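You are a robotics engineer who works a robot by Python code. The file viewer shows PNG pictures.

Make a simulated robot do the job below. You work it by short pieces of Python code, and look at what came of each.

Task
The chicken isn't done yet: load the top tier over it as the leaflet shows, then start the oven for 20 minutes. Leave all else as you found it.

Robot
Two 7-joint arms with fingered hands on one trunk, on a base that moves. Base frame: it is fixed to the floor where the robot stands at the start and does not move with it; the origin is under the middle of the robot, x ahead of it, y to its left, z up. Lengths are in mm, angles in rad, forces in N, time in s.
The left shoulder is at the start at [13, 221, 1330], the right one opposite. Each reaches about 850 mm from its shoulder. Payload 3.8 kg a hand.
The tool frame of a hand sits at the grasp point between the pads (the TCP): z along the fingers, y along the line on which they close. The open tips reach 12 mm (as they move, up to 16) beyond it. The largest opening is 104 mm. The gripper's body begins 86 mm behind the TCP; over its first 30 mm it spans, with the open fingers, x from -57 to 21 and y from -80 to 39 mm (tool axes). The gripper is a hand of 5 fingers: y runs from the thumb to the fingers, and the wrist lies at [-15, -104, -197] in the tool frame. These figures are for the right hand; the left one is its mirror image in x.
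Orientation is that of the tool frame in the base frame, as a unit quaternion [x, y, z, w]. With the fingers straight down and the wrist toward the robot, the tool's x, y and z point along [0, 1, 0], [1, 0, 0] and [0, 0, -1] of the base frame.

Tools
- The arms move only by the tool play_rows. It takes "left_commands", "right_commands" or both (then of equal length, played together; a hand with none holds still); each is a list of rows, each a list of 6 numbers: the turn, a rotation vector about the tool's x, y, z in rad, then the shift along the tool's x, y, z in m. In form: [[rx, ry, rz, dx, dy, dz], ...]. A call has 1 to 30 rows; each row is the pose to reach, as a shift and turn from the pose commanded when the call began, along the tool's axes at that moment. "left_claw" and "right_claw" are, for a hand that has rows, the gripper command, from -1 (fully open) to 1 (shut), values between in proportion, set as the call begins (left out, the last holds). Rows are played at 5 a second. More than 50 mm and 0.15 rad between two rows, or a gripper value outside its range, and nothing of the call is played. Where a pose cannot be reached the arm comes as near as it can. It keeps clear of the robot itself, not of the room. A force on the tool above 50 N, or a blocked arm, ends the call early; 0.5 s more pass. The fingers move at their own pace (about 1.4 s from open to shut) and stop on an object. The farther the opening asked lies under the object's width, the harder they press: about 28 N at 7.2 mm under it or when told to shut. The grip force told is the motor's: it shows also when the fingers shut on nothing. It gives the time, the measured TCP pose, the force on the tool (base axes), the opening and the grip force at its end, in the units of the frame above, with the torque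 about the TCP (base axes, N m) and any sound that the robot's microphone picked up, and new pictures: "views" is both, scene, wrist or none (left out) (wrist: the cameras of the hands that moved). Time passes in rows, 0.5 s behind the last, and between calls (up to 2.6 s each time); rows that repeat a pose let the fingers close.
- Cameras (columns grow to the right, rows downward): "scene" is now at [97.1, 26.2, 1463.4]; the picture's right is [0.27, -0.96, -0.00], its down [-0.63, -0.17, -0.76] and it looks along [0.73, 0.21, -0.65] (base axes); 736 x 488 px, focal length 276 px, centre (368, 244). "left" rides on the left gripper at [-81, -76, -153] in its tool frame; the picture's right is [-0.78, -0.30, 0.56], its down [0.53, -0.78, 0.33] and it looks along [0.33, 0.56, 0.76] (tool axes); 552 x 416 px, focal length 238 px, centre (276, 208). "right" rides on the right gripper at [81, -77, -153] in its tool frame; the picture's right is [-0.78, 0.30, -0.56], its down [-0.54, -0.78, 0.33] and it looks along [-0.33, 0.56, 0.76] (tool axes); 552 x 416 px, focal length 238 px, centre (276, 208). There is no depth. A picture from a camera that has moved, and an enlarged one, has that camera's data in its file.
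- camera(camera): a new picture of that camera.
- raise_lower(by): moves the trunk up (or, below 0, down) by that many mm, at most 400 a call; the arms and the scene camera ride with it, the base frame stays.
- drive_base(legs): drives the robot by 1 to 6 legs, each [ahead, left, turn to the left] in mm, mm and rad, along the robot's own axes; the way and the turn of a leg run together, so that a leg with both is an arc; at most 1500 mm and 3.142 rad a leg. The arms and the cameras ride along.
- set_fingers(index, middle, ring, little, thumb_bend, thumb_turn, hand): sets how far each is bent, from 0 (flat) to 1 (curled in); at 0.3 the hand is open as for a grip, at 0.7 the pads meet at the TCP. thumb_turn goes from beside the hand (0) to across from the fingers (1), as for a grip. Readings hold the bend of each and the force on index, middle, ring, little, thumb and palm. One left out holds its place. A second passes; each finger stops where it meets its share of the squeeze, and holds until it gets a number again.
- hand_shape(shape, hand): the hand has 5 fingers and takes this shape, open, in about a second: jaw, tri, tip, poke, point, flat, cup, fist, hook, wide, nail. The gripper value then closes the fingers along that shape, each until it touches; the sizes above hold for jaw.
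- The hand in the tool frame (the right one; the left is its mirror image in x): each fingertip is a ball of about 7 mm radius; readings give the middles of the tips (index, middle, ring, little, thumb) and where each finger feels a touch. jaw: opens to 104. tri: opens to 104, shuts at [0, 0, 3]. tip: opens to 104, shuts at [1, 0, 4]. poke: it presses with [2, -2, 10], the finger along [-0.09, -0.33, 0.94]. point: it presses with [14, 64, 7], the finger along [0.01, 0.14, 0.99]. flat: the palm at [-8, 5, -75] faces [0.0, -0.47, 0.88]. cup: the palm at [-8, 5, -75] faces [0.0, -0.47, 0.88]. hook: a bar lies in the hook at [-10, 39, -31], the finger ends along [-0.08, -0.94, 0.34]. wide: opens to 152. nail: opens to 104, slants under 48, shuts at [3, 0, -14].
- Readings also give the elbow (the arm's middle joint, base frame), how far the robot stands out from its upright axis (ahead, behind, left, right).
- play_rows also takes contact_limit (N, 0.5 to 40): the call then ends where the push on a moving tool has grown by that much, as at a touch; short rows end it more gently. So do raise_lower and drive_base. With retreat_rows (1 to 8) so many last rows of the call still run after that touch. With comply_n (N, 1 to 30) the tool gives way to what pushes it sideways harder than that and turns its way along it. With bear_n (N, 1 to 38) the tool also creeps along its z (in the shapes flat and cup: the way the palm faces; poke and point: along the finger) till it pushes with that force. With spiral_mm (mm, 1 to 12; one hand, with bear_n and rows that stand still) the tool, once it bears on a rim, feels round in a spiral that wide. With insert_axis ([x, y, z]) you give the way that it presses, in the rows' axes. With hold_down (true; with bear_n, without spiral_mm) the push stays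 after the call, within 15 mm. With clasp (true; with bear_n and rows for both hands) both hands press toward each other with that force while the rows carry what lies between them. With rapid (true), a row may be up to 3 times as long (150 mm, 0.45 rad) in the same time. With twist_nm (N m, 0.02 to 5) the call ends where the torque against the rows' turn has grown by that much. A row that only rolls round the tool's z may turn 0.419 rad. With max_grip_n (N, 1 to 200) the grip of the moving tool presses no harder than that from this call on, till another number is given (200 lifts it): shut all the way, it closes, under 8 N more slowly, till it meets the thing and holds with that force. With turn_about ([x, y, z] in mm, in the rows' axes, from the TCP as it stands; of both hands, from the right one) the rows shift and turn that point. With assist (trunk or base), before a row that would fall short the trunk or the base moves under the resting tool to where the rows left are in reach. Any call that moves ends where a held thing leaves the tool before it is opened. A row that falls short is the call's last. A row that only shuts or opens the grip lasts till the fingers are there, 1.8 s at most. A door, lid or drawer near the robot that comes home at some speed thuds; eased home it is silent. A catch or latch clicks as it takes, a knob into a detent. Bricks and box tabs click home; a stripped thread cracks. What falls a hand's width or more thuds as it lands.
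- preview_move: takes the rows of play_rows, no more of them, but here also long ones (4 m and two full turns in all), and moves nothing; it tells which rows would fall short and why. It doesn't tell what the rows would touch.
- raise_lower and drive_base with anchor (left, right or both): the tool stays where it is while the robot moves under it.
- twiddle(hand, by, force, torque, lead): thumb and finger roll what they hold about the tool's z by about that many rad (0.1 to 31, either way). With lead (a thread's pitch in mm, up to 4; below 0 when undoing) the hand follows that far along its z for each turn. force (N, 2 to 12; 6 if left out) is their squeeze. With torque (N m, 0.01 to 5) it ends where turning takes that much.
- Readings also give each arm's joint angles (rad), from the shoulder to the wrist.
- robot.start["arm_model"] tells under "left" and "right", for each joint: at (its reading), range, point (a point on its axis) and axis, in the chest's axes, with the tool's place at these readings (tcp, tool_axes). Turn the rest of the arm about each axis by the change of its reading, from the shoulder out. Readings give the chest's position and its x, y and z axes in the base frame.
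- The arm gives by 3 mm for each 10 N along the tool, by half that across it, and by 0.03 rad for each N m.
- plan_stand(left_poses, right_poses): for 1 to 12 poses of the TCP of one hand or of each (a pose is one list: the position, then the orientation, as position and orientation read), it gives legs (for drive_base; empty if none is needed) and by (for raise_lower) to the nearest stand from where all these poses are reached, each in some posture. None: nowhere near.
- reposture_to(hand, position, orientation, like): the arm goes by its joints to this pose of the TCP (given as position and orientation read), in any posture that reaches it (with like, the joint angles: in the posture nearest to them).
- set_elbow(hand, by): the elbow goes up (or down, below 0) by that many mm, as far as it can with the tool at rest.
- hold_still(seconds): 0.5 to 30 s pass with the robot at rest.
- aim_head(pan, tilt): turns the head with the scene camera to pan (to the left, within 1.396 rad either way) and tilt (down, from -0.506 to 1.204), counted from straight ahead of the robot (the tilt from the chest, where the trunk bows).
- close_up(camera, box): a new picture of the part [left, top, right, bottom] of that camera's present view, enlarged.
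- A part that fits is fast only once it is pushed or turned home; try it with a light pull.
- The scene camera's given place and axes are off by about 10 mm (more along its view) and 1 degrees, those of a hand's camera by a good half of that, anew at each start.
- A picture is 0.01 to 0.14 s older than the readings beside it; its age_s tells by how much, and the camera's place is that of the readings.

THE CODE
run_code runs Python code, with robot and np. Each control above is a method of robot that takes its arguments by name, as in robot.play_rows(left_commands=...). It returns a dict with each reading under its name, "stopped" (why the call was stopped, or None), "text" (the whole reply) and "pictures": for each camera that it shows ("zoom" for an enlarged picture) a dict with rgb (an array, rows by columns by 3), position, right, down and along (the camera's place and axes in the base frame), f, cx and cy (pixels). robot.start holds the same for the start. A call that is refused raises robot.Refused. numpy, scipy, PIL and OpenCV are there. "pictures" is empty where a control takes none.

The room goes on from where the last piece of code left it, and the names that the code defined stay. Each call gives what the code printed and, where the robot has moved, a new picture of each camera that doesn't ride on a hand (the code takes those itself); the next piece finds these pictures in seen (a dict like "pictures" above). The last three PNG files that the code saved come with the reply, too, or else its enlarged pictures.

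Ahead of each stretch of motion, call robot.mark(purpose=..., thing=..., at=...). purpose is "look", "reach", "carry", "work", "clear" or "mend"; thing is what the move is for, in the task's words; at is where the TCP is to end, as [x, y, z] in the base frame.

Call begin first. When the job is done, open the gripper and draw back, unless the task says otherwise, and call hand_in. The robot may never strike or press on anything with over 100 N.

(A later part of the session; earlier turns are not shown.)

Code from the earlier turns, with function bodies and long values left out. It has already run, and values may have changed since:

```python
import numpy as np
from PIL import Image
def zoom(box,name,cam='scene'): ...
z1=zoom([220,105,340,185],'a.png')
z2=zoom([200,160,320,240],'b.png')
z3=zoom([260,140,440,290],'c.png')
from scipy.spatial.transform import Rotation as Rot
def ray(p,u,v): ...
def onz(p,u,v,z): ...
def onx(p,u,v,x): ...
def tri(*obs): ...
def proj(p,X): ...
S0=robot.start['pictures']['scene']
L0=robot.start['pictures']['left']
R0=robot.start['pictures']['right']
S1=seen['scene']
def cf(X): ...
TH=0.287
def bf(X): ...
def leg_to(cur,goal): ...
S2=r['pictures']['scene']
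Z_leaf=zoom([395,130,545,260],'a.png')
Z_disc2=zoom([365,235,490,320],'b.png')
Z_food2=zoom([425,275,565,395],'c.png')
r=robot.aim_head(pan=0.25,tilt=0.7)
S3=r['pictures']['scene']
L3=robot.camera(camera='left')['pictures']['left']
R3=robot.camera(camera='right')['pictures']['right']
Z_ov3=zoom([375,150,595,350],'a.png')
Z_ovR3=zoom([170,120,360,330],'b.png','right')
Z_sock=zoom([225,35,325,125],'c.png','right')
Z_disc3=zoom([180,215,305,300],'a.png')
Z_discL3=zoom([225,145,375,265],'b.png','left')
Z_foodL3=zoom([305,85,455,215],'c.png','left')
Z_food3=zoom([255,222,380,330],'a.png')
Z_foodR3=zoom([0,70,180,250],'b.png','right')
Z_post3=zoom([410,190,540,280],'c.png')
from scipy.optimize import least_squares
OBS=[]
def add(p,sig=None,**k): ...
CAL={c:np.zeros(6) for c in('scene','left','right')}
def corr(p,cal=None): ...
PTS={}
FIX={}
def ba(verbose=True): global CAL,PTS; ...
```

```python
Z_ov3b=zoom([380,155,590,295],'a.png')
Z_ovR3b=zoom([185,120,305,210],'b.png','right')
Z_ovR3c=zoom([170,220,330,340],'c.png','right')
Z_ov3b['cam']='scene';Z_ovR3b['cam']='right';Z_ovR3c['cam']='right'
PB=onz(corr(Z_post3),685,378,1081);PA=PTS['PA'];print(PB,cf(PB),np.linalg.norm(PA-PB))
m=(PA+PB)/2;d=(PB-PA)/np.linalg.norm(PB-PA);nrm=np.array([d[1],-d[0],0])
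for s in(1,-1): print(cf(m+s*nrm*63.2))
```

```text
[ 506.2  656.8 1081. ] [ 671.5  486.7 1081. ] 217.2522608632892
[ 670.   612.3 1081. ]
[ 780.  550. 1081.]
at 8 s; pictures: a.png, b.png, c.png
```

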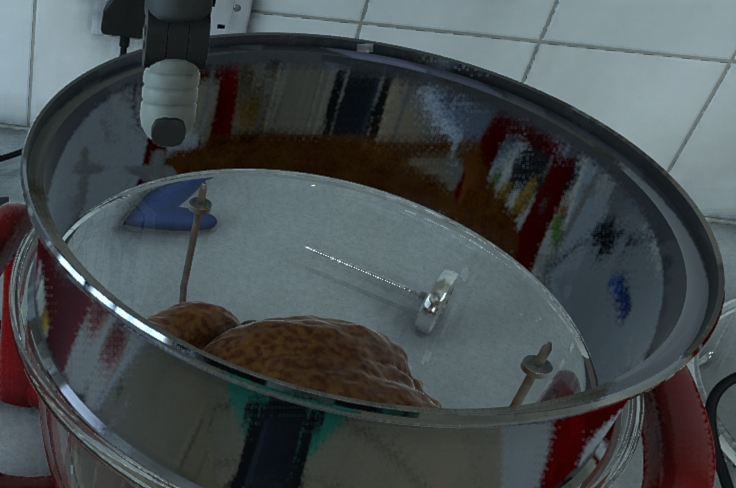

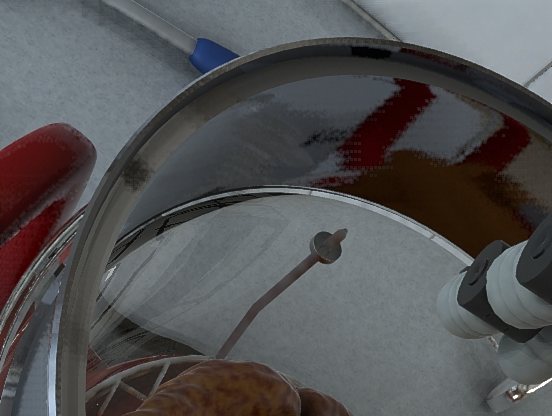

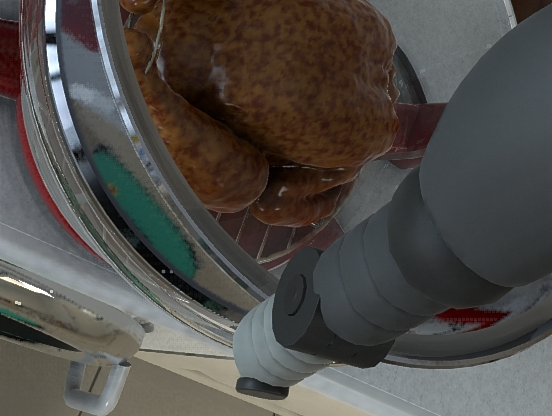

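```python
def fitcirc(views,x0):
    def res(x):
        return [np.linalg.norm(onz(corr(p),u,v,x[2])[:2]-x[:2])-x[3] for p,pts in views for u,v in pts]
    s=least_squares(res,x0,loss='soft_l1');return s.x,np.array(res(s.x))
top=[(Z_ov3b,[(22,170),(60,88),(130,52),(250,33),(400,43),(550,90),(660,160),(724,270),(702,345),(620,402),(500,422),(350,412),(200,366),(100,295),(38,230)]),
     (Z_ovR3b,[(62,290),(100,185),(170,100),(250,55),(350,38),(450,55),(530,93)]),(Z_ovR3c,[(450,366),(520,358)]),(z3,[(163,105),(200,68),(240,166),(330,176)])]
x,e=fitcirc(top,[470,780,1170,165]);print(x,cf(x[:3]),e)
low=[(Z_ov3b,[(65,238),(120,190),(200,170),(300,172),(400,200),(500,252),(570,320),(595,380)]),(Z_ovR3b,[(120,240),(200,197),(280,186),(380,205),(450,243)])]
x,e=fitcirc(low,[470,780,1100,150]);print(x,cf(x[:3]),e)
disc=[(Z_disc3,[(66,330),(100,232),(200,132),(300,85),(450,62),(600,95),(667,200),(600,328),(450,420),(250,458),(120,420)]),(Z_discL3,[(270,36),(350,58),(408,170),(370,300),(220,392),(130,360),(80,260)])]
x,e=fitcirc(disc,[317,1313,916,135]);print(x,cf(x[:3]),e)
# wells on the disc
C0=(PTS['H1']+PTS['H2']+PTS['H3'])/3
a0=np.degrees(np.arctan2(*(PTS['H2']-C0)[1::-1]))
for nm,pts in dict(outer=[(353,109),(217,175),(190,344),(333,371),(567,235),(560,143)],inner=[(427,159),(477,203),(425,271),(315,292),(267,243)],rect=[(484,62),(529,69),(474,130),(428,123),(477,280),(543,339),(491,374),(425,310)]).items():
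    for u,v in pts:
        X=onz(corr(Z_disc3),u,v,C0[2]+7)-C0;print(nm,round(np.hypot(X[0],X[1]),1),round((np.degrees(np.arctan2(X[1],X[0]))-a0)%120,1))
print(C0,a0)
print(robot.start['text'][-1500:])
```

```text
[ 471.7  774.5 1180.6  165. ] [ 671.7  609.3 1180.6] [ 0.7  2.8  2.   0.8  4.7  4.2  0.8 -3.7 -3.7 -1.5 -0.9  1.5  3.4 -1.   1.4 -0.9 -0.6 -0.7 -1.3 -1.5 -1.9 -3.4 -2.7 -0.3  1.8 -0.6 10.2 10.7]
[ 467.3  777.6 1092.8  147.4] [ 668.3  613.5 1092.8] [-2.5  1.9  1.   0.3 -3.1 -1.7  0.4  0.8 -0.5  0.1  0.1  0.5 -0.3]
[ 316.1 1312.5  919.   135.9] [ 674.7 1169.3  919. ] [-0.1 -1.4  4.2  4.7 -0.1 -0.8  1.2  0.8 -0.6  0.8  0.4 -0.8 -1.5 -0.   1.  -1.3 -4.4  0.2]
outer 95.6 98.3
outer 96.2 22.5
outer 96.3 98.7
outer 95.9 22.1
outer 96.0 98.4
outer 95.9 21.9
inner 48.2 60.1
inner 48.1 0.6
inner 48.2 60.4
inner 48.0 0.1
inner 48.0 60.8
rect 128.5 65.9
rect 128.6 54.0
rect 75.3 51.5
rect 75.4 71.4
rect 72.5 71.2
rect 126.6 66.8
rect 127.9 54.6
rect 72.3 50.1
[ 317.5 1315.6  916.3] -42.05632157425417
time_s: 0.0
left_position: [321.0, 414.9, 1220.6]
left_orientation: [0.707, 0.707, 0.0, 0.0]
left_ft_force: [-1.3, 1.1, -0.4]
left_wrist_torque: [-0.01, -0.01, 0.03]
left_grip_width: 103.8
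left_gripper_force: 0.1
left_shape: jaw
left_bend: [0.3, 0.3, 0.3, 0.3, 0.3, 0.97]
left_finger forces: [0.0, 0.0, 0.0, 0.1, 0.0, 0.0]
left_fingertips: [[-5.6, 57.9, 3.0], [11.1, 58.8, 4.0], [28.4, 59.7, 0.1], [42.8, 56.8, -19.0], [0.2, -59.6, 2.6]]
left_joint angles: [1.133, 2.164, -0.955, 2.316, 1.74, -0.948, 0.283]
left_elbow: [-111.6, 475.0, 1407.5]
right_position: [429.7, 35.6, 1311.5]
right_orientation: [0.707, 0.707, -0.001, -0.001]
right_ft_force: [0.4, -0.2, 0.2]
right_wrist_torque: [-0.02, -0.01, 0.01]
right_grip_width: 103.4
right_gripper_force: 0.0
right_shape: jaw
right_bend: [0.3, 0.3, 0.3, 0.3, 0.3, 0.97]
right_finger forces: [0.0, 0.1, 0.0, 0.0, 0.0, 0.0]
right_fingertips: [[6.4, 57.8, 2.7], [-10.8, 59.8, 3.3], [-27.6, 59.6, 0.5], [-42.4, 57.2, -18.6], [0.1, -59.4, 2.3]]
right_joint angles: [2.032, 0.37, -1.501, 1.798, -1.747, 1.609, -1.724]
right_elbow: [267.8, -300.8, 1453.3]
trunk travel left (down, up): [-400.0, 56.0]
robot x, y, heading: [-1.4, 2.1, -0.003]
stands out: [505.0, 316.0, 545.0, 355.0]
chest position: [-26.5, 0.3, 1330.7]
chest axes: [[1.0, 0.0, -0.0096], [0.0, 1.0, -0.0001], [0.0096, 0.0001, 1.0]]
head pan, tilt: [0.272, 0.7]
at 8 s; pictures: none, as the robot has not moved
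```

```python
from scipy.spatial.transform import Slerp
from scipy.ndimage import gaussian_filter1d
RDOWN=Rot.from_matrix(np.array([[0,1,0],[1,0,0],[0,0,-1.]]))
def ori(psi,tilt=0,taz=0):
    # fingers down, tool y toward azimuth psi (counter axes, deg); hand's body leans by tilt toward azimuth taz
    a=TH+np.radians(taz)
    return Rot.from_rotvec(np.radians(tilt)*np.array([-np.sin(a),np.cos(a),0]))*Rot.from_euler('z',TH+np.radians(psi))*RDOWN
ST=dict(r)
def upd(r):
    global ST
    ST=dict(r);return r
def pose(h): return np.array(ST[h+'_position'],float),Rot.from_quat(ST[h+'_orientation'])
def dense(p0,R0,wps,rnd=25):
    P=[p0]+[np.array(w[0],float) for w in wps];Rs=[R0]+[w[1] for w in wps]
    L=[max(np.linalg.norm(P[i+1]-P[i]),330*(Rs[i].inv()*Rs[i+1]).magnitude(),0.5) for i in range(len(P)-1)]
    s=np.r_[0,np.cumsum(L)];N=max(int(s[-1]*2),20);ss=np.linspace(0,s[-1],N)
    X=np.stack([np.interp(ss,s,np.array(P)[:,k]) for k in range(3)],1)
    Q=Slerp(s,Rot.concatenate(Rs))(np.clip(ss,0,s[-1])).as_quat()
    for i in range(1,N):
        if Q[i]@Q[i-1]<0: Q[i]=-Q[i]
    if len(wps)>1 and rnd>0:
        sg=rnd/(s[-1]/(N-1));k=min(int(4*sg)+1,N-1)
        A=np.c_[X,Q];A=np.r_[2*A[0]-A[k:0:-1],A,2*A[-1]-A[-2:-k-2:-1]]
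        A=gaussian_filter1d(A,sg,axis=0,mode='nearest',truncate=min(4,k/sg))[k:-k];X=A[:,:3];Q=A[:,3:]
    return X,Rot.from_quat(Q)
def sample(X,R,v=44,acc=16,n=None,dec=None):
    dec=dec or acc
    ds=np.maximum(np.linalg.norm(np.diff(X,axis=0),axis=1),330*(R[:-1].inv()*R[1:]).magnitude())+1e-9
    s=np.r_[0,np.cumsum(ds)];sm=(s[1:]+s[:-1])/2
    vv=np.minimum(v,np.minimum(np.sqrt(2*acc*sm),np.sqrt(2*dec*(s[-1]-sm))))
    t=np.r_[0,np.cumsum(ds/vv)];m=n or max(1,int(np.ceil(t[-1])))
    tt=np.linspace(0,t[-1],m+1)[1:]
    return np.stack([np.interp(tt,t,X[:,k]) for k in range(3)],1),Slerp(t,R)(np.clip(tt,0,t[-1]))
def mkrows(h,wps,v=44,acc=16,rnd=25,n=None,dec=None,start=None):
    p0,R0=start or pose(h);X,R=dense(p0,R0,wps,rnd);X,R=sample(X,R,v,acc,n,dec)
    return np.c_[(R0.inv()*R).as_rotvec(),R0.inv().apply(X-p0)].tolist()
def claw(w): return float(np.clip(1-2*w/104,-1,1))
def show(r,hs=('left',)):
    print('t',r['time_s'],'stopped:',r['stopped'])
    for h in hs:
        p,R=pose(h);y=R.apply([0,1,0]);z=R.apply([0,0,1])
        print(h,'cf',cf(p),'psi %.1f tilt %.1f'%(np.degrees(np.arctan2(y[1],y[0])-TH),np.degrees(np.arccos(np.clip(-z[2],-1,1)))),'F',r[h+'_ft_force'],'T',r[h+'_wrist_torque'],'w',r[h+'_grip_width'],'ff',r[h+'_finger forces'],'elb',cf(r[h+'_elbow']),'q',r[h+'_joint angles'])
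    for l in r['text'].split('\n'):
        if any(k in l for k in('sound','heard','short','touch','mean')): print('  >',l)
def both(left=None,right=None,**k):
    d={h:w for h,w in(('left',left),('right',right)) if w}
    n=max(len(mkrows(h,w,**k)) for h,w in d.items())
    return {h+'_commands':mkrows(h,w,n=n,**k) for h,w in d.items()}
def go(left=None,right=None,v=44,acc=16,rnd=25,dec=None,lw=None,rw=None,hold=0,**kw):
    c=both(left,right,v=v,acc=acc,rnd=rnd,dec=dec)
    for k in c: c[k]=c[k]+[c[k][-1]]*hold
    if lw is not None: kw['left_claw']=claw(lw)
    if rw is not None: kw['right_claw']=claw(rw)
    r=upd(robot.play_rows(**c,**kw))
    for k,p in r['pictures'].items(): p['cam']=k
    show(r,[h for h,w in(('left',left),('right',right)) if w]);return r
def prev(left=None,right=None,**k):
    c=both(left,right,**k);print(len(list(c.values())[0]),'rows');print(robot.preview_move(**c)['text'])
def mark(p,t,at): robot.mark(purpose=p,thing=t,at=[round(float(v),1) for v in at])
def zoom(box,name=None,cam='scene'):
    p=robot.close_up(camera=cam,box=[int(round(b)) for b in box])['pictures']['zoom'];p['cam']=cam
    if name: Image.fromarray(p['rgb']).save(name)
    return p
def snap(cam,name=None):
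    p=robot.camera(camera=cam)['pictures'][cam];p['cam']=cam
    if name: Image.fromarray(p['rgb']).save(name)
    return p
d=np.linalg.norm(PTS['K']-corr(Z_disc3)['position']);print('knob dia',58*(PTS['K']-corr(Z_disc3)['position'])@corr(Z_disc3)['along']/Z_disc3['f'])
KN=(C0+PTS['K'])/2;KN[2]=947
prev(left=[(KN+[0,0,110],ori(5)),(KN,ori(5))],right=[(bf([560,330,1330]),ori(50))])
```

```text
knob dia 27.21343898893202
12 rows
Traceback (most recent call last):
  File "code17", line 71, in <module>
    prev(left=[(KN+[0,0,110],ori(5)),(KN,ori(5))],right=[(bf([560,330,1330]),ori(50))])
    ~~~~^^^^^^^^^^^^^^^^^^^^^^^^^^^^^^^^^^^^^^^^^^^^^^^^^^^^^^^^^^^^^^^^^^^^^^^^^^^^^^^
  File "code17", line 59, in prev
    c=both(left,right,**k);print(len(list(c.values())[0]),'rows');print(robot.preview_move(**c)['text'])
                                                                        ~~~~~~~~~~~~~~~~~~^^^^^
Refused: 2.7044419363024317 is not a number from -1.5 to 1.5
at 8 s; pictures: none, as the robot has not moved
```

```python
def mkrows(h,wps,v=44,acc=16,rnd=25,n=None,dec=None,start=None):
    p0,R0=start or pose(h);X,R=dense(p0,R0,wps,rnd);X,R=sample(X,R,v,acc,n,dec)
    return np.c_[(R0.inv()*R).as_rotvec(),R0.inv().apply(X-p0)/1000].tolist()
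print(cf(pose('left')[0]),cf(pose('right')[0]))
prev(left=[(KN+[0,0,110],ori(5)),(KN,ori(5))],right=[(bf([560,330,1330]),ori(50))])
OV=bf([670,612,0])
prev(left=[(KN+[0,0,110],ori(5)),(KN,ori(5)),(bf([660,1130,1100]),ori(5)),(bf([650,950,1240]),ori(-5)),(OV+[0,0,1240],ori(-26)),(OV+[0,0,1115],ori(-26))],v=100,acc=50)
for p in (Z_disc3,Z_disc2,Z_discL3):
    print([proj(corr(p),np.r_[KN[:2],z]) for z in (955,945,935,925,916)])
Zk=zoom([228,234,256,262],'a.png')
print([proj(corr(Zk),np.r_[KN[:2],z]) for z in (955,945,935,925,916)],Zk['f']/((KN-corr(Zk)['position'])@corr(Zk)['along']))
```

```text
[ 431.  1079.9 1221.5] [ 538.9  701.2 1311.8]
12 rows
right hand would fall short: row 9, 10, 11, 12 (row 9: joint 7 at its end (1 is at the shoulder); short by 39.0 mm and 0.087 rad; another posture of the arm reaches the last pose; with assist the robot looks for a place from which the rows are in reach)
left fingertips at the last pose, as now bent (base frame): [[373.0, 1330.0, 944.0], [368.0, 1346.0, 943.0], [363.0, 1363.0, 947.0], [354.0, 1376.0, 966.0], [262.0, 1293.0, 945.0]]
right fingertips at the last pose, as now bent (base frame): [[461.0, 530.0, 1326.0], [477.0, 524.0, 1325.0], [493.0, 518.0, 1329.0], [506.0, 510.0, 1348.0], [420.0, 421.0, 1327.0]]
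14 rows
left hand would fall short: row 11, 12, 13, 14 (row 11: the arm would meet the other arm; short by 5.0 mm and 0.0 rad; the last pose is in reach with the trunk moved by 50.0 mm; with assist the robot looks for a place from which the rows are in reach)
left fingertips at the last pose, as now bent (base frame): [[525.0, 761.0, 1111.0], [529.0, 777.0, 1110.0], [533.0, 794.0, 1114.0], [532.0, 809.0, 1133.0], [411.0, 786.0, 1112.0]]
[array([354.4, 174.6]), array([360.8, 190.4]), array([367.1, 205.9]), array([373.3, 221.1]), array([378.8, 234.6])]
[array([367.7, 170. ]), array([365.2, 185.4]), array([362.8, 200.5]), array([360.5, 215.4]), array([358.4, 228.6])]
[array([194.5, 185.2]), array([202.5, 190.4]), array([210.2, 195.5]), array([217.7, 200.4]), array([224.3, 204.7])]
[array([338.3, 202.5]), array([356.1, 246.5]), array([373.6, 289.7]), array([390.8, 332.3]), array([406.1, 369.9])] 5.890956973656285
at 8 s; pictures: scene, a.png
```

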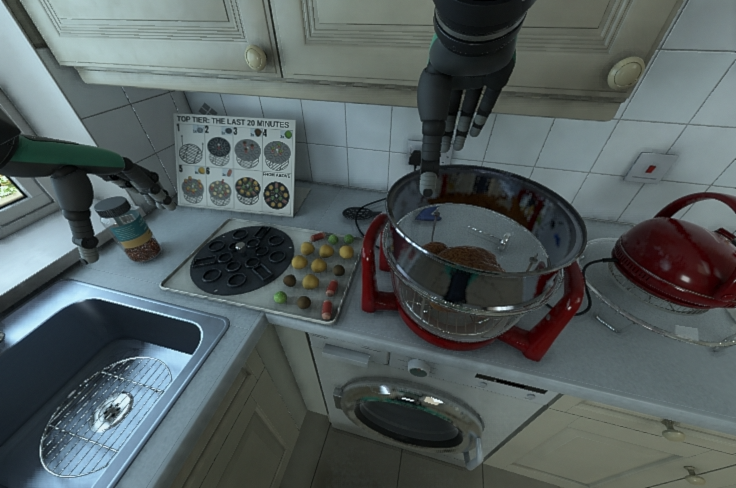

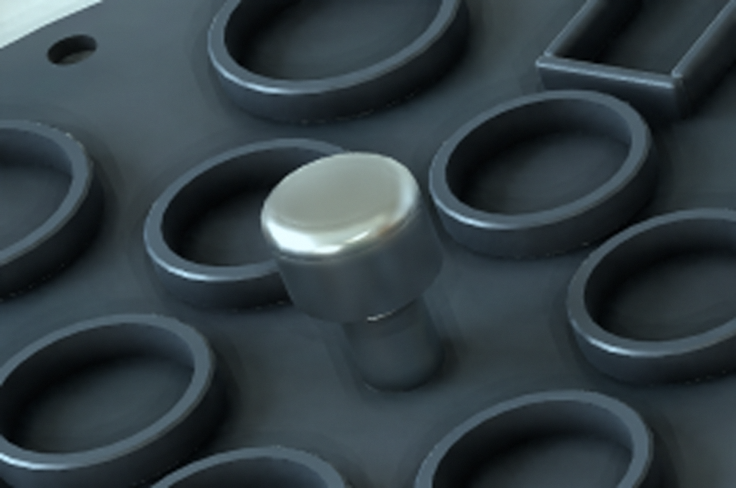

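```python
MOUNT={}
for h,p,key in(('left',L3,'left'),('right',R3,'right')):
    P,R=pose(h);MOUNT[h]=dict(pos=R.inv().apply(p['position']-P),right=R.inv().apply(p['right']),down=R.inv().apply(p['down']),along=R.inv().apply(p['along']))
def vcam(h,P,R):
    m=MOUNT[h];return dict(cam=h,position=P+R.apply(m['pos']),right=R.apply(m['right']),down=R.apply(m['down']),along=R.apply(m['along']),f=237.8,cx=276.,cy=208.)
PC=bf([560,675,1081])
for X,psi in(([560,330,1330],35),([560,330,1330],25),([560,310,1320],25),([580,300,1320],15)):
    print(X,psi);c=corr(vcam('right',bf(X),ori(psi)));print(cf(c['position']),proj(c,np.array([PA,PB,PC,OV+[0,0,1081]])).tolist())
    for Q in (PA,PB,PC):
        o=c['position'];w=o+(Q-o)*(1180-o[2])/(Q[2]-o[2]);print(round(np.linalg.norm(w[:2]-OV[:2])),end=' ')
    prev(right=[(bf(X),ori(psi))])
```

```text
[560, 330, 1330] 35
[ 449.   346.1 1480.9] [[205.95566580739677, 85.37954964794838], [202.8460249470684, 171.68496110232428], [88.9058896236474, 86.65807133107798], [171.96146889714987, 114.52600005896922]]
32 169 139 12 rows
right hand would fall short: row 10, 11, 12 (row 10: joint 7 at its end (1 is at the shoulder); short by 29.0 mm and 0.052 rad; another posture of the arm reaches the last pose; with assist the robot looks for a place from which the rows are in reach)
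right fingertips at the last pose, as now bent (base frame): [[475.0, 524.0, 1326.0], [489.0, 514.0, 1325.0], [502.0, 503.0, 1329.0], [513.0, 492.0, 1348.0], [407.0, 428.0, 1327.0]]
[560, 330, 1330] 25
[ 453.5  365.1 1480.9] [[171.68372980479603, 71.79991468273215], [184.6379728099153, 167.3714793130153], [41.66153547210175, 90.1876309530378], [140.7181536079863, 109.74568957255495]]
31 164 137 12 rows
right hand would fall short: row 11, 12 (row 11: joint 7 at its end (1 is at the shoulder); short by 9.0 mm and 0.017 rad; another posture of the arm reaches the last pose; with assist the robot looks for a place from which the rows are in reach)
right fingertips at the last pose, as now bent (base frame): [[483.0, 518.0, 1326.0], [495.0, 505.0, 1325.0], [506.0, 493.0, 1329.0], [515.0, 480.0, 1348.0], [399.0, 436.0, 1327.0]]
[560, 310, 1320] 25
[ 453.5  345.1 1470.9] [[166.66843824324198, 59.51028143923068], [179.2740741576502, 155.61581254930553], [31.000621613763485, 73.2852601459719], [134.22757498999545, 96.3837278969975]]
33 170 139 12 rows
right hand would fall short: row 11, 12 (row 11: joint 7 at its end (1 is at the shoulder); short by 23.0 mm and 0.035 rad; another posture of the arm reaches the last pose; with assist the robot looks for a place from which the rows are in reach)
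right fingertips at the last pose, as now bent (base frame): [[489.0, 498.0, 1316.0], [501.0, 486.0, 1315.0], [512.0, 474.0, 1319.0], [521.0, 461.0, 1338.0], [405.0, 416.0, 1317.0]]
[580, 300, 1320] 15
[ 481.2  353.1 1470.9] [[108.68205600557818, 44.93051736696299], [142.60670570009302, 155.387560709402], [-58.57875861784595, 81.5338367883773], [77.57425711286172, 94.03818593861645]]
38 166 131 12 rows
every row is in reach
right fingertips at the last pose, as now bent (base frame): [[518.0, 487.0, 1316.0], [527.0, 473.0, 1315.0], [536.0, 458.0, 1319.0], [542.0, 445.0, 1338.0], [421.0, 421.0, 1317.0]]
at 8 s; pictures: scene
```

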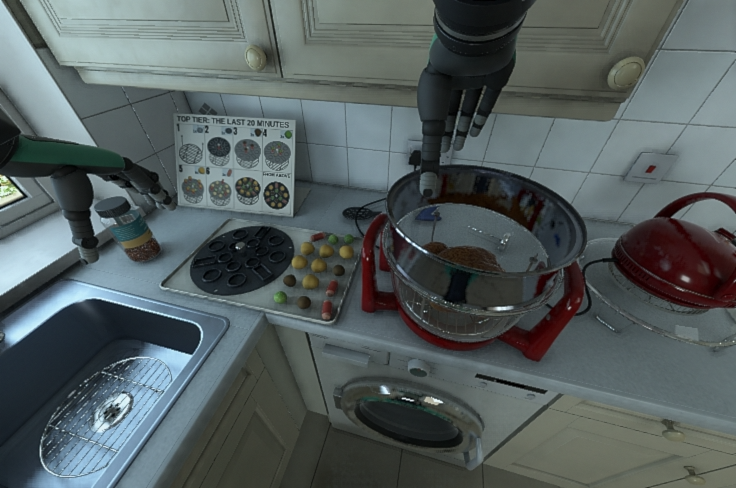

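```python
AM=robot.start['arm_model']
def fk(h,q,full=False,st=None):
    st=st or ST;m=AM[h];R=np.eye(3);t=np.zeros(3);pts=[];axs=[]
    for i in range(7):
        a=np.array(m['axis'][i]);a=a/np.linalg.norm(a);p=np.array(m['point'][i])
        pts.append(R@p+t);axs.append(R@a)
        Ri=Rot.from_rotvec(a*(q[i]-m['at'][i])).as_matrix();t=R@(p-Ri@p)+t;R=R@Ri
    Cx=np.array(st['chest axes']).T;c=np.array(st['chest position'])
    P=Cx@(R@np.array(m['tcp'])+t)+c;RR=Cx@R@np.array(m['tool_axes']).T
    if full: return P,RR,np.array(pts)@Cx.T+c,np.array(axs)@Cx.T
    return P,RR
def ik(h,P,R,q0,it=30,st=None):
    q=np.array(q0,float);lim=np.array(AM[h]['range'])
    for _ in range(it):
        p,r,pts,ax=fk(h,q,True,st);e=np.r_[(P-p)/1000,0.3*Rot.from_matrix(R.as_matrix()@r.T).as_rotvec()]
        if np.linalg.norm(e)<2e-4: break
        J=np.r_[np.cross(ax,(p-pts)/1000).T,0.3*ax.T]
        dq=J.T@np.linalg.solve(J@J.T+1e-4*np.eye(6),e);dq*=min(1,0.3/np.abs(dq).max());q=np.clip(q+dq,lim[:,0],lim[:,1])
    return q,np.linalg.norm(e)*1000
for h in('left','right'): print(fk(h,ST[h+'_joint angles'])[0],ST[h+'_position'])
for X,psi,tl,az in(([600,330,1330],15,25,-90),([600,340,1320],15,30,-100),([620,330,1320],20,20,-100)):
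    R=ori(psi,tl,az);print(X,psi,tl,az);c=corr(vcam('right',bf(X),R));print(cf(c['position']),proj(c,np.array([PA,PB,PC,OV+[0,0,1081]])).round().tolist())
    for Q in (PA,PB,PC):
        o=c['position'];w=o+(Q-o)*(1180-o[2])/(Q[2]-o[2]);print(round(np.linalg.norm(w[:2]-OV[:2])),end=' ')
    prev(right=[(bf(X),R)])
```

```text
[ 107.3 1156.7 1222.2] [107.7, 1157.7, 1221.5]
[ 318.5  824.2 1312.6] [318.4, 825.1, 1311.8]
[600, 330, 1330] 15 25 -90
[ 501.2  314.3 1489.1] [[159.0, 159.0], [193.0, 235.0], [59.0, 222.0], [141.0, 202.0]]
48 172 127 12 rows
every row is in reach
right fingertips at the last pose, as now bent (base frame): [[529.0, 521.0, 1335.0], [538.0, 509.0, 1328.0], [547.0, 494.0, 1324.0], [555.0, 474.0, 1335.0], [431.0, 457.0, 1321.0]]
[600, 340, 1320] 15 30 -100
[ 487.3  314.1 1468.2] [[160.0, 181.0], [196.0, 254.0], [57.0, 247.0], [142.0, 223.0]]
45 175 132 11 rows
every row is in reach
right fingertips at the last pose, as now bent (base frame): [[526.0, 528.0, 1332.0], [535.0, 517.0, 1323.0], [544.0, 503.0, 1319.0], [551.0, 481.0, 1328.0], [428.0, 469.0, 1305.0]]
[620, 330, 1320] 20 20 -100
[ 507.8  321.9 1470.5] [[147.0, 150.0], [171.0, 235.0], [20.0, 203.0], [119.0, 192.0]]
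48 172 126 12 rows
right hand would fall short: row 11, 12 (row 11: joint 7 at its end (1 is at the shoulder); short by 8.0 mm and 0.017 rad; another posture of the arm reaches the last pose; with assist the robot looks for a place from which the rows are in reach)
right fingertips at the last pose, as now bent (base frame): [[545.0, 530.0, 1328.0], [555.0, 518.0, 1322.0], [565.0, 504.0, 1321.0], [573.0, 485.0, 1334.0], [454.0, 459.0, 1307.0]]
at 8 s; pictures: scene
```

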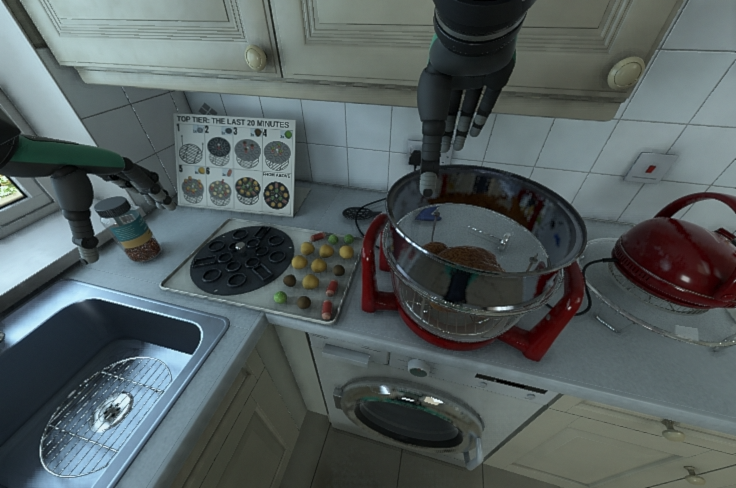

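```python
mark('reach','knob of the top tier tray',KN)
r=upd(robot.hand_shape(shape='tri',hand='left'));print(r['left_fingertips'],r['left_bend'])
r=go(left=[(bf([640,1160,1090]),ori(5)),(KN+[0,0,60],ori(5))],right=[(bf([600,330,1330]),ori(15,25,-90))],lw=56,views='wrist')
print(r['left_fingertips'],r['left_bend'])
L4=r['pictures']['left'];R4=r['pictures']['right']
Image.fromarray(L4['rgb']).save('a.png');Image.fromarray(R4['rgb']).save('b.png')
```

```text
[[-7.6, 58.5, 3.0], [8.7, 58.6, 4.4], [24.8, -7.2, -52.3], [36.7, -8.8, -55.0], [0.2, -59.6, 2.6]] [0.31, 0.3, 0.93, 0.92, 0.3, 0.97]
t 12.0 stopped: None
left cf [ 678.2 1171.9 1005.6] psi 4.9 tilt 0.2 F [-0.8, 0.0, 0.9] T [-0.02, -0.02, -0.01] w 55.6 ff [0.0, 0.0, 0.0, 0.0, 0.1, 0.2] elb [ 247.1 1137.6 1249.9] q [0.892, 1.121, -0.942, 1.171, 1.265, -0.81, 0.077]
right cf [ 601.1  330.  1330. ] psi 13.4 tilt 25.1 F [-0.3, -0.2, -0.4] T [0.0, -0.01, 0.0] w 103.4 ff [0.0, 0.0, 0.0, 0.0, 0.0, 0.1] elb [ 205.6  163.6 1353.6] q [1.735, 1.37, -1.288, 1.606, -1.178, 1.215, -2.988]
[[-9.3, 34.9, 3.9], [9.5, 35.4, 3.9], [24.8, -6.9, -55.5], [36.0, -8.3, -62.2], [-0.2, -36.1, 3.8]] [0.49, 0.48, 0.95, 0.96, 0.49, 1.0]
at 12 s; pictures: scene, a.png, b.png
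```

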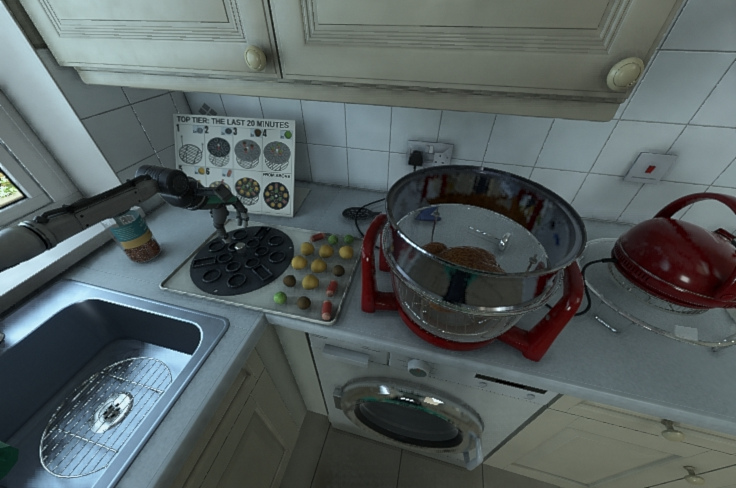

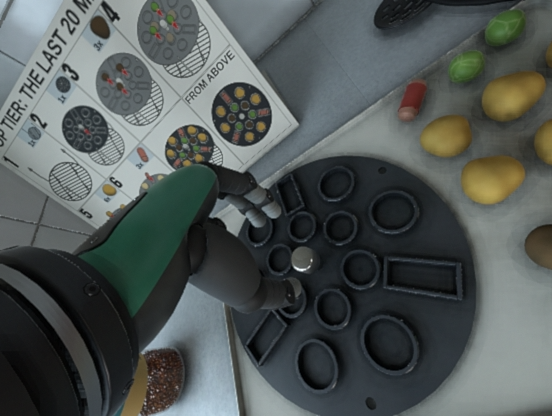

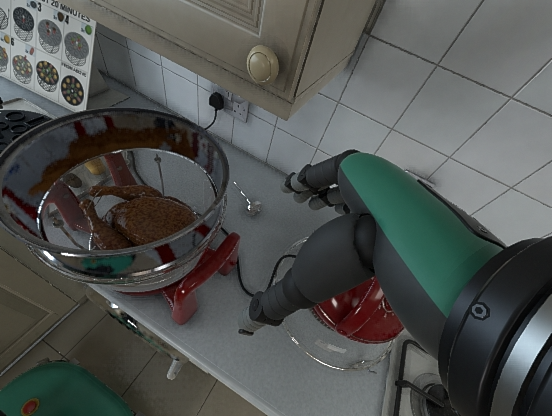

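```python
Z_L4=zoom([235,150,490,416],'a.png','left')
Z_R4=zoom([30,130,190,250],'b.png','right')
Z_h4=zoom([150,160,290,270],'c.png')
```

```text
at 12 s; pictures: a.png, b.png, c.png
```

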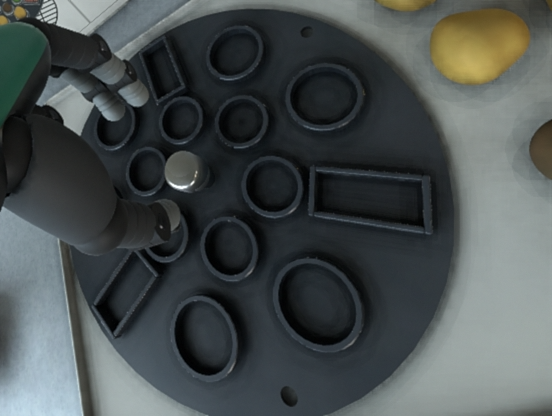

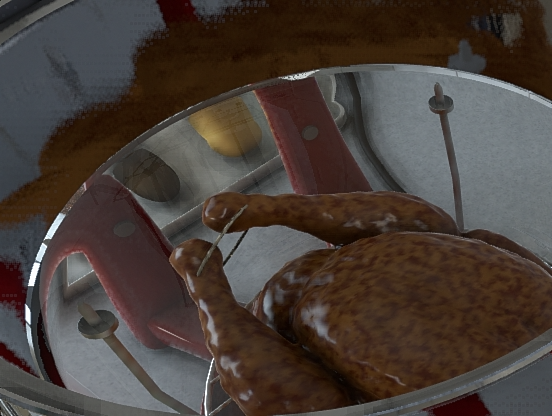

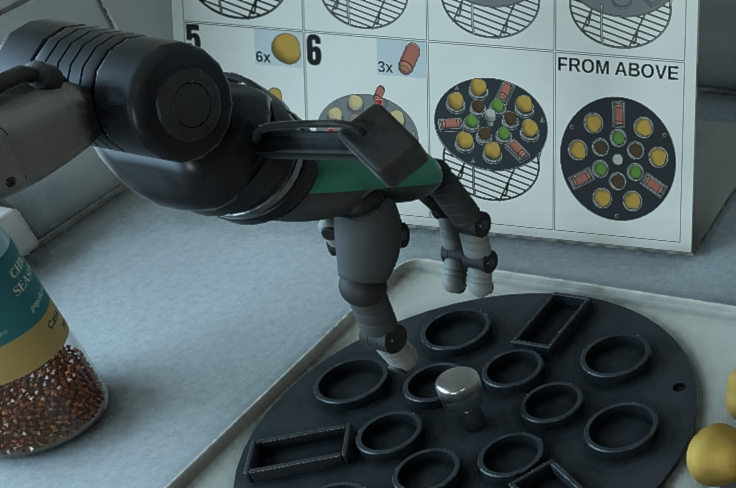

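```python
def tips(h):
    P,R=pose(h);return P+R.apply(np.array(ST[h+'_fingertips']))
T4=tips('left')
print(proj(corr(Z_h4),T4),proj(corr(Z_L4),T4))
print([proj(corr(Z_L4),PTS[n]) for n in('K','H2','H3')],proj(corr(Z_R4),np.array([PA,PC])))
add(Z_L4,1.0,K=(182,170),H2=(307,32),H3=(289,396))
add(Z_R4,1.2,PA=(441,102),PC=(98,323))
add(Z_ovR3b,1.5,PA=(326,247))
add(L4,1.5,G2=(467,66),G3=(505,27),P1=(447,136),P2=(513,96),P4=(493,179),S1=(413,100))
add(R4,1.0,ck=(261,66))
FIX.update(i4=T4[0],m4=T4[1],t4=T4[4])
add(Z_h4,3,i4=(480,284),m4=(455,281),t4=(402,358))
add(Z_L4,3,i4=(134,94),m4=(110,107),t4=(166,212))
ba()
for n,X in PTS.items(): print(n,X,cf(X))
```

```text
[[479.  284.5]
 [450.7 280.6]
 [352.2 236.7]
 [327.6 226. ]
 [400.3 357.7]] [[136.5  92.5]
 [112.2 108.5]
 [ 26.7 165.1]
 [ -3.  177.6]
 [164.8 215.6]]
[array([185.8, 169. ]), array([310.8,  29.9]), array([292.9, 397. ])] [[439.2 102.9]
 [ 91.6 325. ]]
scene [-2.6 -2.1 23.6] [-0.52, -0.22, -0.6] sd [1.3 1.2 0.9] [0.08, 0.07, 0.05]
left [  2.2   1.8 -12.5] [-0.32, 0.01, 0.07] sd [0.9 0.9 1.4] [0.08, 0.08, 0.12]
right [ 0.3  3.9 -1.3] [-0.77, 0.51, 0.17] sd [2.  2.3 1.7] [0.25, 0.21, 0.12]
rms 0.49149522279052477
  out right bu (215, 166) [1.2 5.2]
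B1 [ 308.  1133.6  928.6] [ 616.3 1000.   928.6]
B2 [ 276.8 1060.   927.5] [565.6 938.3 927.5]
B3 [ 401.6 1051.6  926.6] [682.9 894.9 926.6]
G1 [ 259.2 1117.1  926.5] [564.9 998.  926.5]
G2 [ 493.4 1138.1  926.7] [795.3 951.9 926.7]
G3 [ 521.  1101.5  925.6] [811.4 908.9 925.6]
H1 [ 342.7 1440.4  915.6] [ 736.4 1284.5  915.6]
H2 [ 410.6 1232.6  916.4] [ 742.7 1066.   916.4]
H3 [ 196.9 1276.7  916. ] [ 550.3 1168.8  916. ]
K [ 316.4 1315.3  954.7] [ 675.8 1172.   954.7]
P1 [ 419.  1172.   932.9] [ 733.6 1005.5  932.9]
P2 [ 438.7 1120.6  931.5] [738.  950.6 931.5]
P3 [ 464.6 1070.1  932.2] [748.5 894.8 932.2]
P4 [ 366.4 1153.3  933.2] [ 677.9 1002.4  933.2]
P5 [ 384.8 1103.1  931.5] [681.3 949.1 931.5]
P6 [ 329.5 1084.4  933.1] [623.  946.8 933.1]
PA [ 555.4  869.7 1080.8] [ 778.9  677.  1080.8]
S1 [ 482.3 1188.3  922.8] [ 798.9 1003.2  922.8]
S2 [ 347.2 1032.7  923.2] [625.4 892.1 923.2]
S3 [ 291.2 1004.7  923.2] [563.7 881.1 923.2]
bu [710.8  70.2 945.8] [ 701.6 -133.9  945.8]
ck [ 611.5  654.9 1372.6] [ 771.9  455.  1372.6]
ck2 [ 426.4 1221.8 1372.4] [ 754.9 1051.1 1372.4]
dk [486.3 291.8 794.4] [549.  142.2 794.4]
hc [567.6 149.2 905.1] [586.7 -17.5 905.1]
sw [1047.1  433.1 1103.6] [1126.9  119.  1103.6]
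at 12 s; pictures: none, as the robot has not moved
```

```python
C0=(PTS['H1']+PTS['H2']+PTS['H3'])/3
KN=(C0+PTS['K'])/2;KN[2]=947.5;print(cf(KN))
mark('reach','knob of the top tier tray',KN)
r=go(left=[(KN,ori(5))],v=25,acc=12,lw=46)
r=upd(robot.play_rows(left_commands=[[0]*6],left_claw=1,views='wrist'));show(r);print(r['left_fingertips'],r['left_gripper_force'])
L5=r['pictures']['left'];L5['cam']='left';Image.fromarray(L5['rgb']).save('a.png')
Z_h5=zoom([150,170,310,300],'b.png')
```

```text
[ 676.1 1172.5  947.5]
t 13.5 stopped: None
left cf [ 674.8 1171.5  949.5] psi 4.9 tilt 0.2 F [0.4, 0.4, -0.6] T [-0.02, -0.01, 0.0] w 44.5 ff [0.0, 0.0, 0.0, 0.0, 0.1, 0.0] elb [ 254.7 1125.9 1231.3] q [0.841, 1.054, -0.997, 1.063, 1.29, -0.682, 0.031]
t 15.8 stopped: None
left cf [ 674.7 1171.7  949.4] psi 4.9 tilt 0.2 F [0.6, 0.3, 0.5] T [0.02, -0.02, -0.02] w 16.0 ff [12.1, 15.4, 0.0, 0.0, 25.2, 0.1] elb [ 253.4 1129.1 1231.5] q [0.841, 1.056, -0.997, 1.065, 1.29, -0.682, 0.033]
  > left_mean force: [0.02, 0.18, 0.16]
  > left_touch: [[-7.0, 11.7, 3.9], [6.2, 12.0, 3.8], -, -, [0.7, -11.0, 3.4]]
  > right_mean force: [-0.04, 0.11, 0.02]
[[-8.8, 15.2, 3.5], [8.4, 16.3, 3.9], [25.5, -6.9, -62.5], [36.1, -7.4, -68.3], [-0.9, -15.3, 2.0]] 28.3
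at 16 s; pictures: scene, a.png, b.png
```

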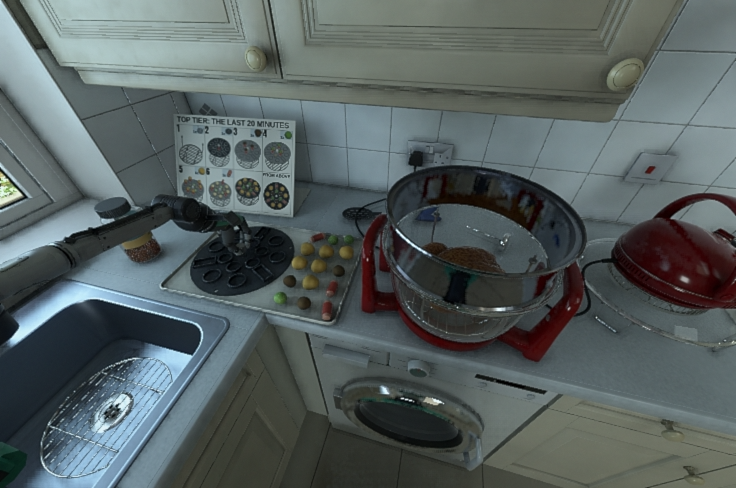

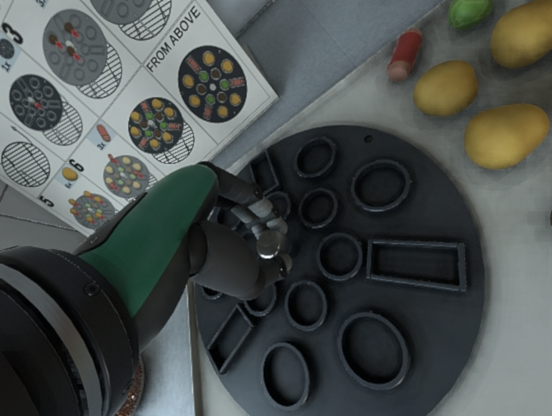

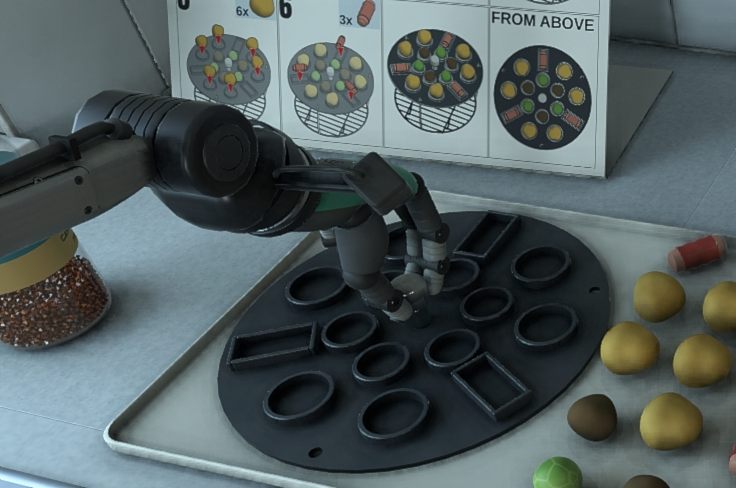

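```python
CMD={h:pose(h) for h in('left','right')}
def both(left=None,right=None,**k):
    d={h:w for h,w in(('left',left),('right',right)) if w}
    n=max(len(mkrows(h,w,start=CMD[h],**k)) for h,w in d.items())
    return {h+'_commands':mkrows(h,w,n=n,start=CMD[h],**k) for h,w in d.items()}
def go(left=None,right=None,v=44,acc=16,rnd=25,dec=None,lw=None,rw=None,hold=0,quiet=False,**kw):
    c=both(left,right,v=v,acc=acc,rnd=rnd,dec=dec)
    for k in c: c[k]=c[k]+[c[k][-1]]*hold
    if lw is not None: kw['left_claw']=claw(lw)
    if rw is not None: kw['right_claw']=claw(rw)
    r=upd(robot.play_rows(**c,**kw))
    for k,p in r['pictures'].items(): p['cam']=k
    for h,w in(('left',left),('right',right)):
        if w:
            tgt=(np.array(w[-1][0],float),w[-1][1]);e=pose(h)[0]-tgt[0]
            CMD[h]=tgt if (r['stopped'] is None and np.linalg.norm(e)<12) else pose(h)
            if not quiet or np.linalg.norm(e)>3: print(h,'err',cf(e),'ang %.3f'%(tgt[1].inv()*pose(h)[1]).magnitude())
    if not quiet or r['stopped']: show(r,[h for h,w in(('left',left),('right',right)) if w])
    return r
def posts():
    def mk(x): return [np.array([x[0]+126.4*np.cos(x[3]+k*2*np.pi/3),x[1]+126.4*np.sin(x[3]+k*2*np.pi/3),x[2]]) for k in range(3)]
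    ob=[(Z_post3,0,162,128,1.5),(Z_post3,2,685,378,1.5),(Z_ovR3b,0,326,247,1.5),(z3,0,381,141,1.5),(Z_R4,0,441,102,1.2),(Z_R4,1,98,323,1.2)]
    f=lambda x:np.ravel([(proj(corr(p),mk(x)[k])-[u,v])/s for p,k,u,v,s in ob])
    s=least_squares(f,[*OV[:2],1081,TH+.52]);print(f(s.x));return s.x,mk(s.x)
xo,PP=posts();print(cf(xo[:3]),np.degrees(xo[3]-TH),[cf(p) for p in PP])
P,R=pose('left');HT=R.inv().apply(np.array([PTS[n] for n in('H1','H3','H2')])-P);print('holes in tool',HT)
print('hole az',[np.degrees(np.arctan2(*cf(PTS[n]-C0)[1::-1])) for n in('H1','H3','H2')])
mark('carry','top tier tray onto the rack posts',np.r_[xo[:2],1115])
r=go(left=[(P+[0,0,70],R),(bf([655,1120,1140]),ori(3)),(bf([640,1000,1240]),ori(-5))],v=36,acc=10,views='wrist')
L6=r['pictures']['left'];Image.fromarray(L6['rgb']).save('a.png');print(r['left_fingertips'])
```

```text
[-0.3 -0.5  0.6  0.8 -0.3 -2.3  0.8  0.3  0.3  0.5 -0.4  0.9]
[ 671.3  613.4 1079.8] 30.45970083935619 [array([ 780.3,  677.5, 1079.8]), array([ 561.4,  675.7, 1079.8]), array([ 672.4,  487. , 1079.8])]
holes in tool [[ 107.    71.1   34.1]
 [   7.6 -124.2   33.4]
 [-111.3   58.7   32.7]]
hole az [np.float64(61.71955427141104), np.float64(-178.04296186678357), np.float64(-58.25971564525266)]
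left err [-0.3  1.8  0. ] ang 0.005
t 19.2 stopped: None
left cf [ 639.7 1001.8 1240. ] psi -4.8 tilt 0.3 F [-0.2, 0.4, -3.9] T [0.03, -0.01, 0.03] w 15.9 ff [11.8, 15.3, 0.1, 0.0, 24.3, 0.0] elb [ 258.1 1145.7 1303.2] q [1.267, 1.157, -0.867, 1.719, 1.255, -1.4, 0.386]
  > left_touch: [[-6.7, 11.0, 4.6], [6.0, 13.1, 4.6], -, -, [-0.6, -9.7, 3.4]]
[[-8.8, 15.2, 3.5], [8.4, 16.3, 3.9], [25.7, -5.3, -64.9], [36.5, -4.5, -71.6], [-0.9, -15.3, 2.0]]
at 19 s; pictures: scene, a.png
```

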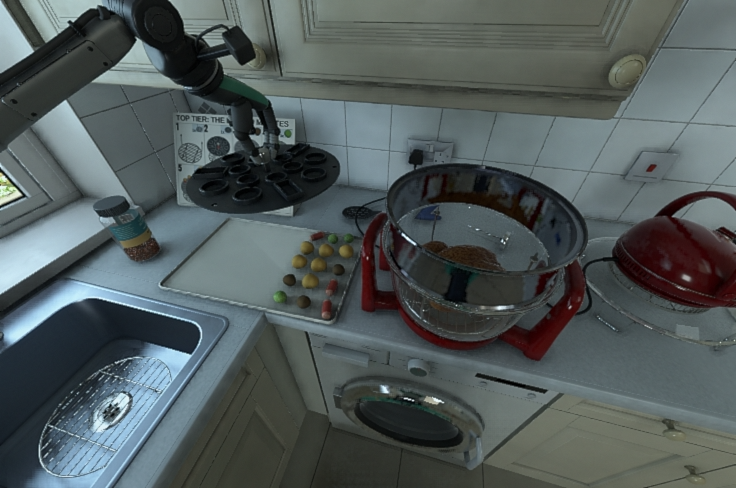

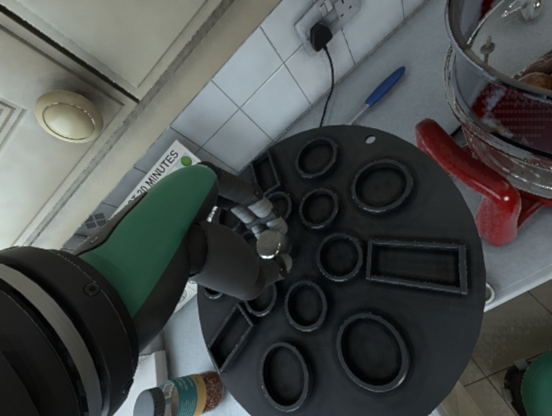

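```python
Z_d6=zoom([178,125,346,225],'a.png')
Z_dL6=zoom([190,115,500,416],'b.png','left')
Z_pL6=zoom([440,0,552,110],'c.png','left')
P,R=pose('left');Hw=P+R.apply(HT)
print(proj(corr(Z_d6),Hw),proj(corr(Z_dL6),Hw),proj(corr(Z_pL6),np.array(PP)))
```

```text
[[294.  135.9]
 [165.1 378.5]
 [686.2 211.1]] [[ 84.5 175.4]
 [278.8 424. ]
 [308.2  31.3]] [[ 318.   165.9]
 [1277.2  519.3]
 [1657.1 -370.3]]
at 19 s; pictures: a.png, b.png, c.png
```

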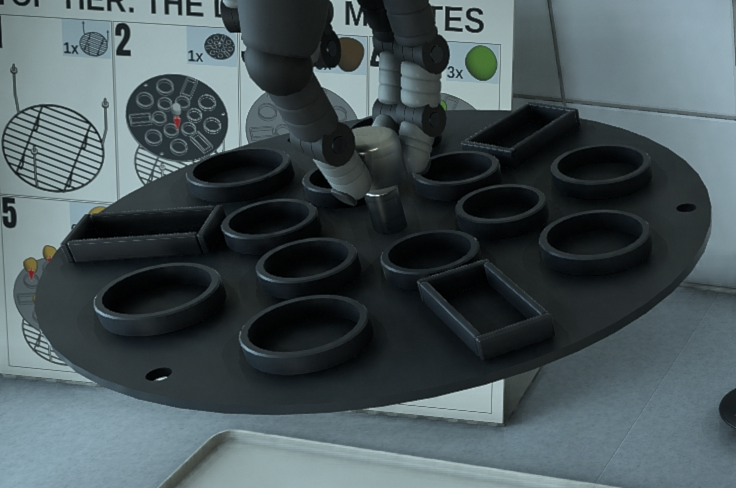

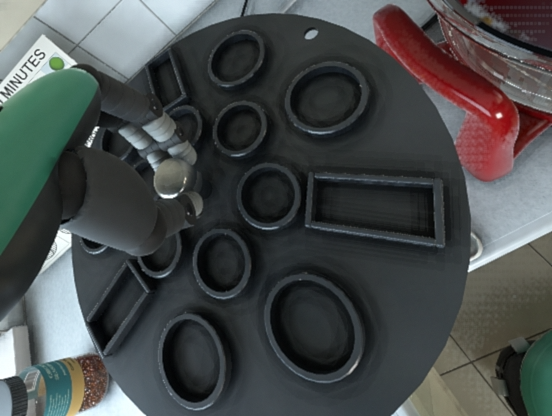

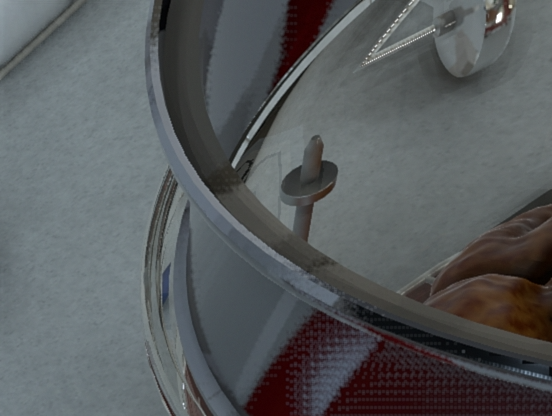

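```python
add(Z_pL6,1.5,PA=(309,180))
add(Z_d6,1.5,H2_6=(686,208),o1_6=(601,164),o2_6=(595,235),o3_6=(304,324),o4_6=(159,291),i1_6=(502,203),i2_6=(430,252),i3_6=(308,258),i4_6=(270,219),r1_6=(486,263),r2_6=(421,283),r3_6=(549,318),r4_6=(480,338))
add(Z_dL6,1.2,H2_6=(311,35),o1_6=(236,57),o2_6=(327,96),o3_6=(314,327),o4_6=(192,361),i1_6=(240,128),i2_6=(269,196),i3_6=(221,263),r1_6=(310,176),r2_6=(308,225),r3_6=(438,182),r4_6=(440,242))
ba()
print(cf(PTS['PA']))
def dpt(r,a,z): return np.array([r*np.cos(np.radians(a)),r*np.sin(np.radians(a)),z])
HW=8.0
DM=dict(H2=dpt(126.4,0,0),H1=dpt(126.4,120,0),H3=dpt(126.4,240,0),o1=dpt(96,22,HW),o2=dpt(96,-22,HW),o3=dpt(96,-98,HW),o4=dpt(96,-142,HW),o5=dpt(96,142,HW),o6=dpt(96,98,HW),
  i1=dpt(48,0,HW),i2=dpt(48,-60,HW),i3=dpt(48,-120,HW),i4=dpt(48,180,HW),i5=dpt(48,120,HW),i6=dpt(48,60,HW))
def fitdisc(ob,c0,az0):
    def T(x): return Rot.from_rotvec([x[3],x[4],0])*Rot.from_euler('z',x[5])
    f=lambda x:np.ravel([(proj(corr(p),x[:3]+T(x).apply(DM[n]))-uv)/s for p,s,d in ob for n,uv in d.items()])
    s=least_squares(f,[*c0,0,0,az0],loss='soft_l1');x=s.x
    print('disc',cf(x[:3]),'az %.2f'%np.degrees(x[5]-TH),'normal',(1000*cf(T(x).apply([0,0,1])))[:2],'res',f(x));return x[:3],T(x)
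ob6=[(Z_d6,1.5,dict(H2=(686,208),H3=(159,375),o1=(601,164),o2=(595,235),o3=(304,324),o4=(159,291),o5=(238,167),i1=(502,203),i2=(430,252),i3=(308,258),i4=(270,219))),
     (Z_dL6,1.2,dict(H2=(311,35),o1=(236,57),o2=(327,96),o3=(314,327),o4=(192,361),i1=(240,128),i2=(269,196),i3=(221,263)))]
c6,R6=fitdisc(ob6,P-[0,0,33],TH-1.19)
print(R.inv().apply(c6-P))
xo,PP=posts();print(cf(xo[:3]),np.degrees(xo[3]-TH),[cf(p) for p in PP])
print(proj(corr(Z_pL6),PP[0]),[proj(corr(Z_pL6),PP[0]+[0,0,h]) for h in(10,15,20)],[proj(corr(Z_post3),PP[2]+[0,0,h]) for h in(10,15,20)])
```

```text
scene [-3.1 -1.  22.5] [-0.41, -0.22, -0.65] sd [1.  1.1 0.8] [0.07, 0.05, 0.04]
left [  2.1   1.6 -15.7] [-0.34, 0.03, 0.02] sd [0.9 0.9 1.2] [0.07, 0.08, 0.12]
right [-1.4  4.1 -2.2] [-0.66, 0.68, 0.03] sd [2.1 2.4 1.7] [0.25, 0.22, 0.12]
rms 0.5807821322301074
  out right bu (215, 166) [1.2 5.7]
  out left PA (309, 180) [ 0.6 -5.3]
[ 779.7  678.1 1080. ]
disc [ 636.2 1000.3 1209.5] az -68.09 normal [17.9 27.3] res [ 1.8  0.6 -1.1  0.7  0.2  0.   1.1 -0.8  0.6  0.7 -1.9 -0.3 -1.1  0.4 -0.3  0.4  0.5 -0.5 -1.2  1.3 -1.1  0.   1.8 -3.   0.1  0.  -0.6 -0.3 -1.3 -0.3 -0.6
 -0.1  0.  -0.5 -0.1 -0.8  0.6 -0.1]
[-1.6 -3.4 30.5]
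[-0.5 -0.1  0.4  0.3  0.1 -1.4  0.9  0.8  0.2  0.3 -0.4  0.5]
[ 671.2  613.4 1080.2] 30.651427291902067 [array([ 779.9,  677.8, 1080.2]), array([ 561. ,  675.3, 1080.2]), array([ 672.6,  487. , 1080.2])]
[310.1 173.4] [array([314. , 148.2]), array([316. , 135.2]), array([318. , 121.8])] [array([697.1, 357.9]), array([702.9, 347.4]), array([708.8, 336.8])]
at 19 s; pictures: none, as the robot has not moved
```

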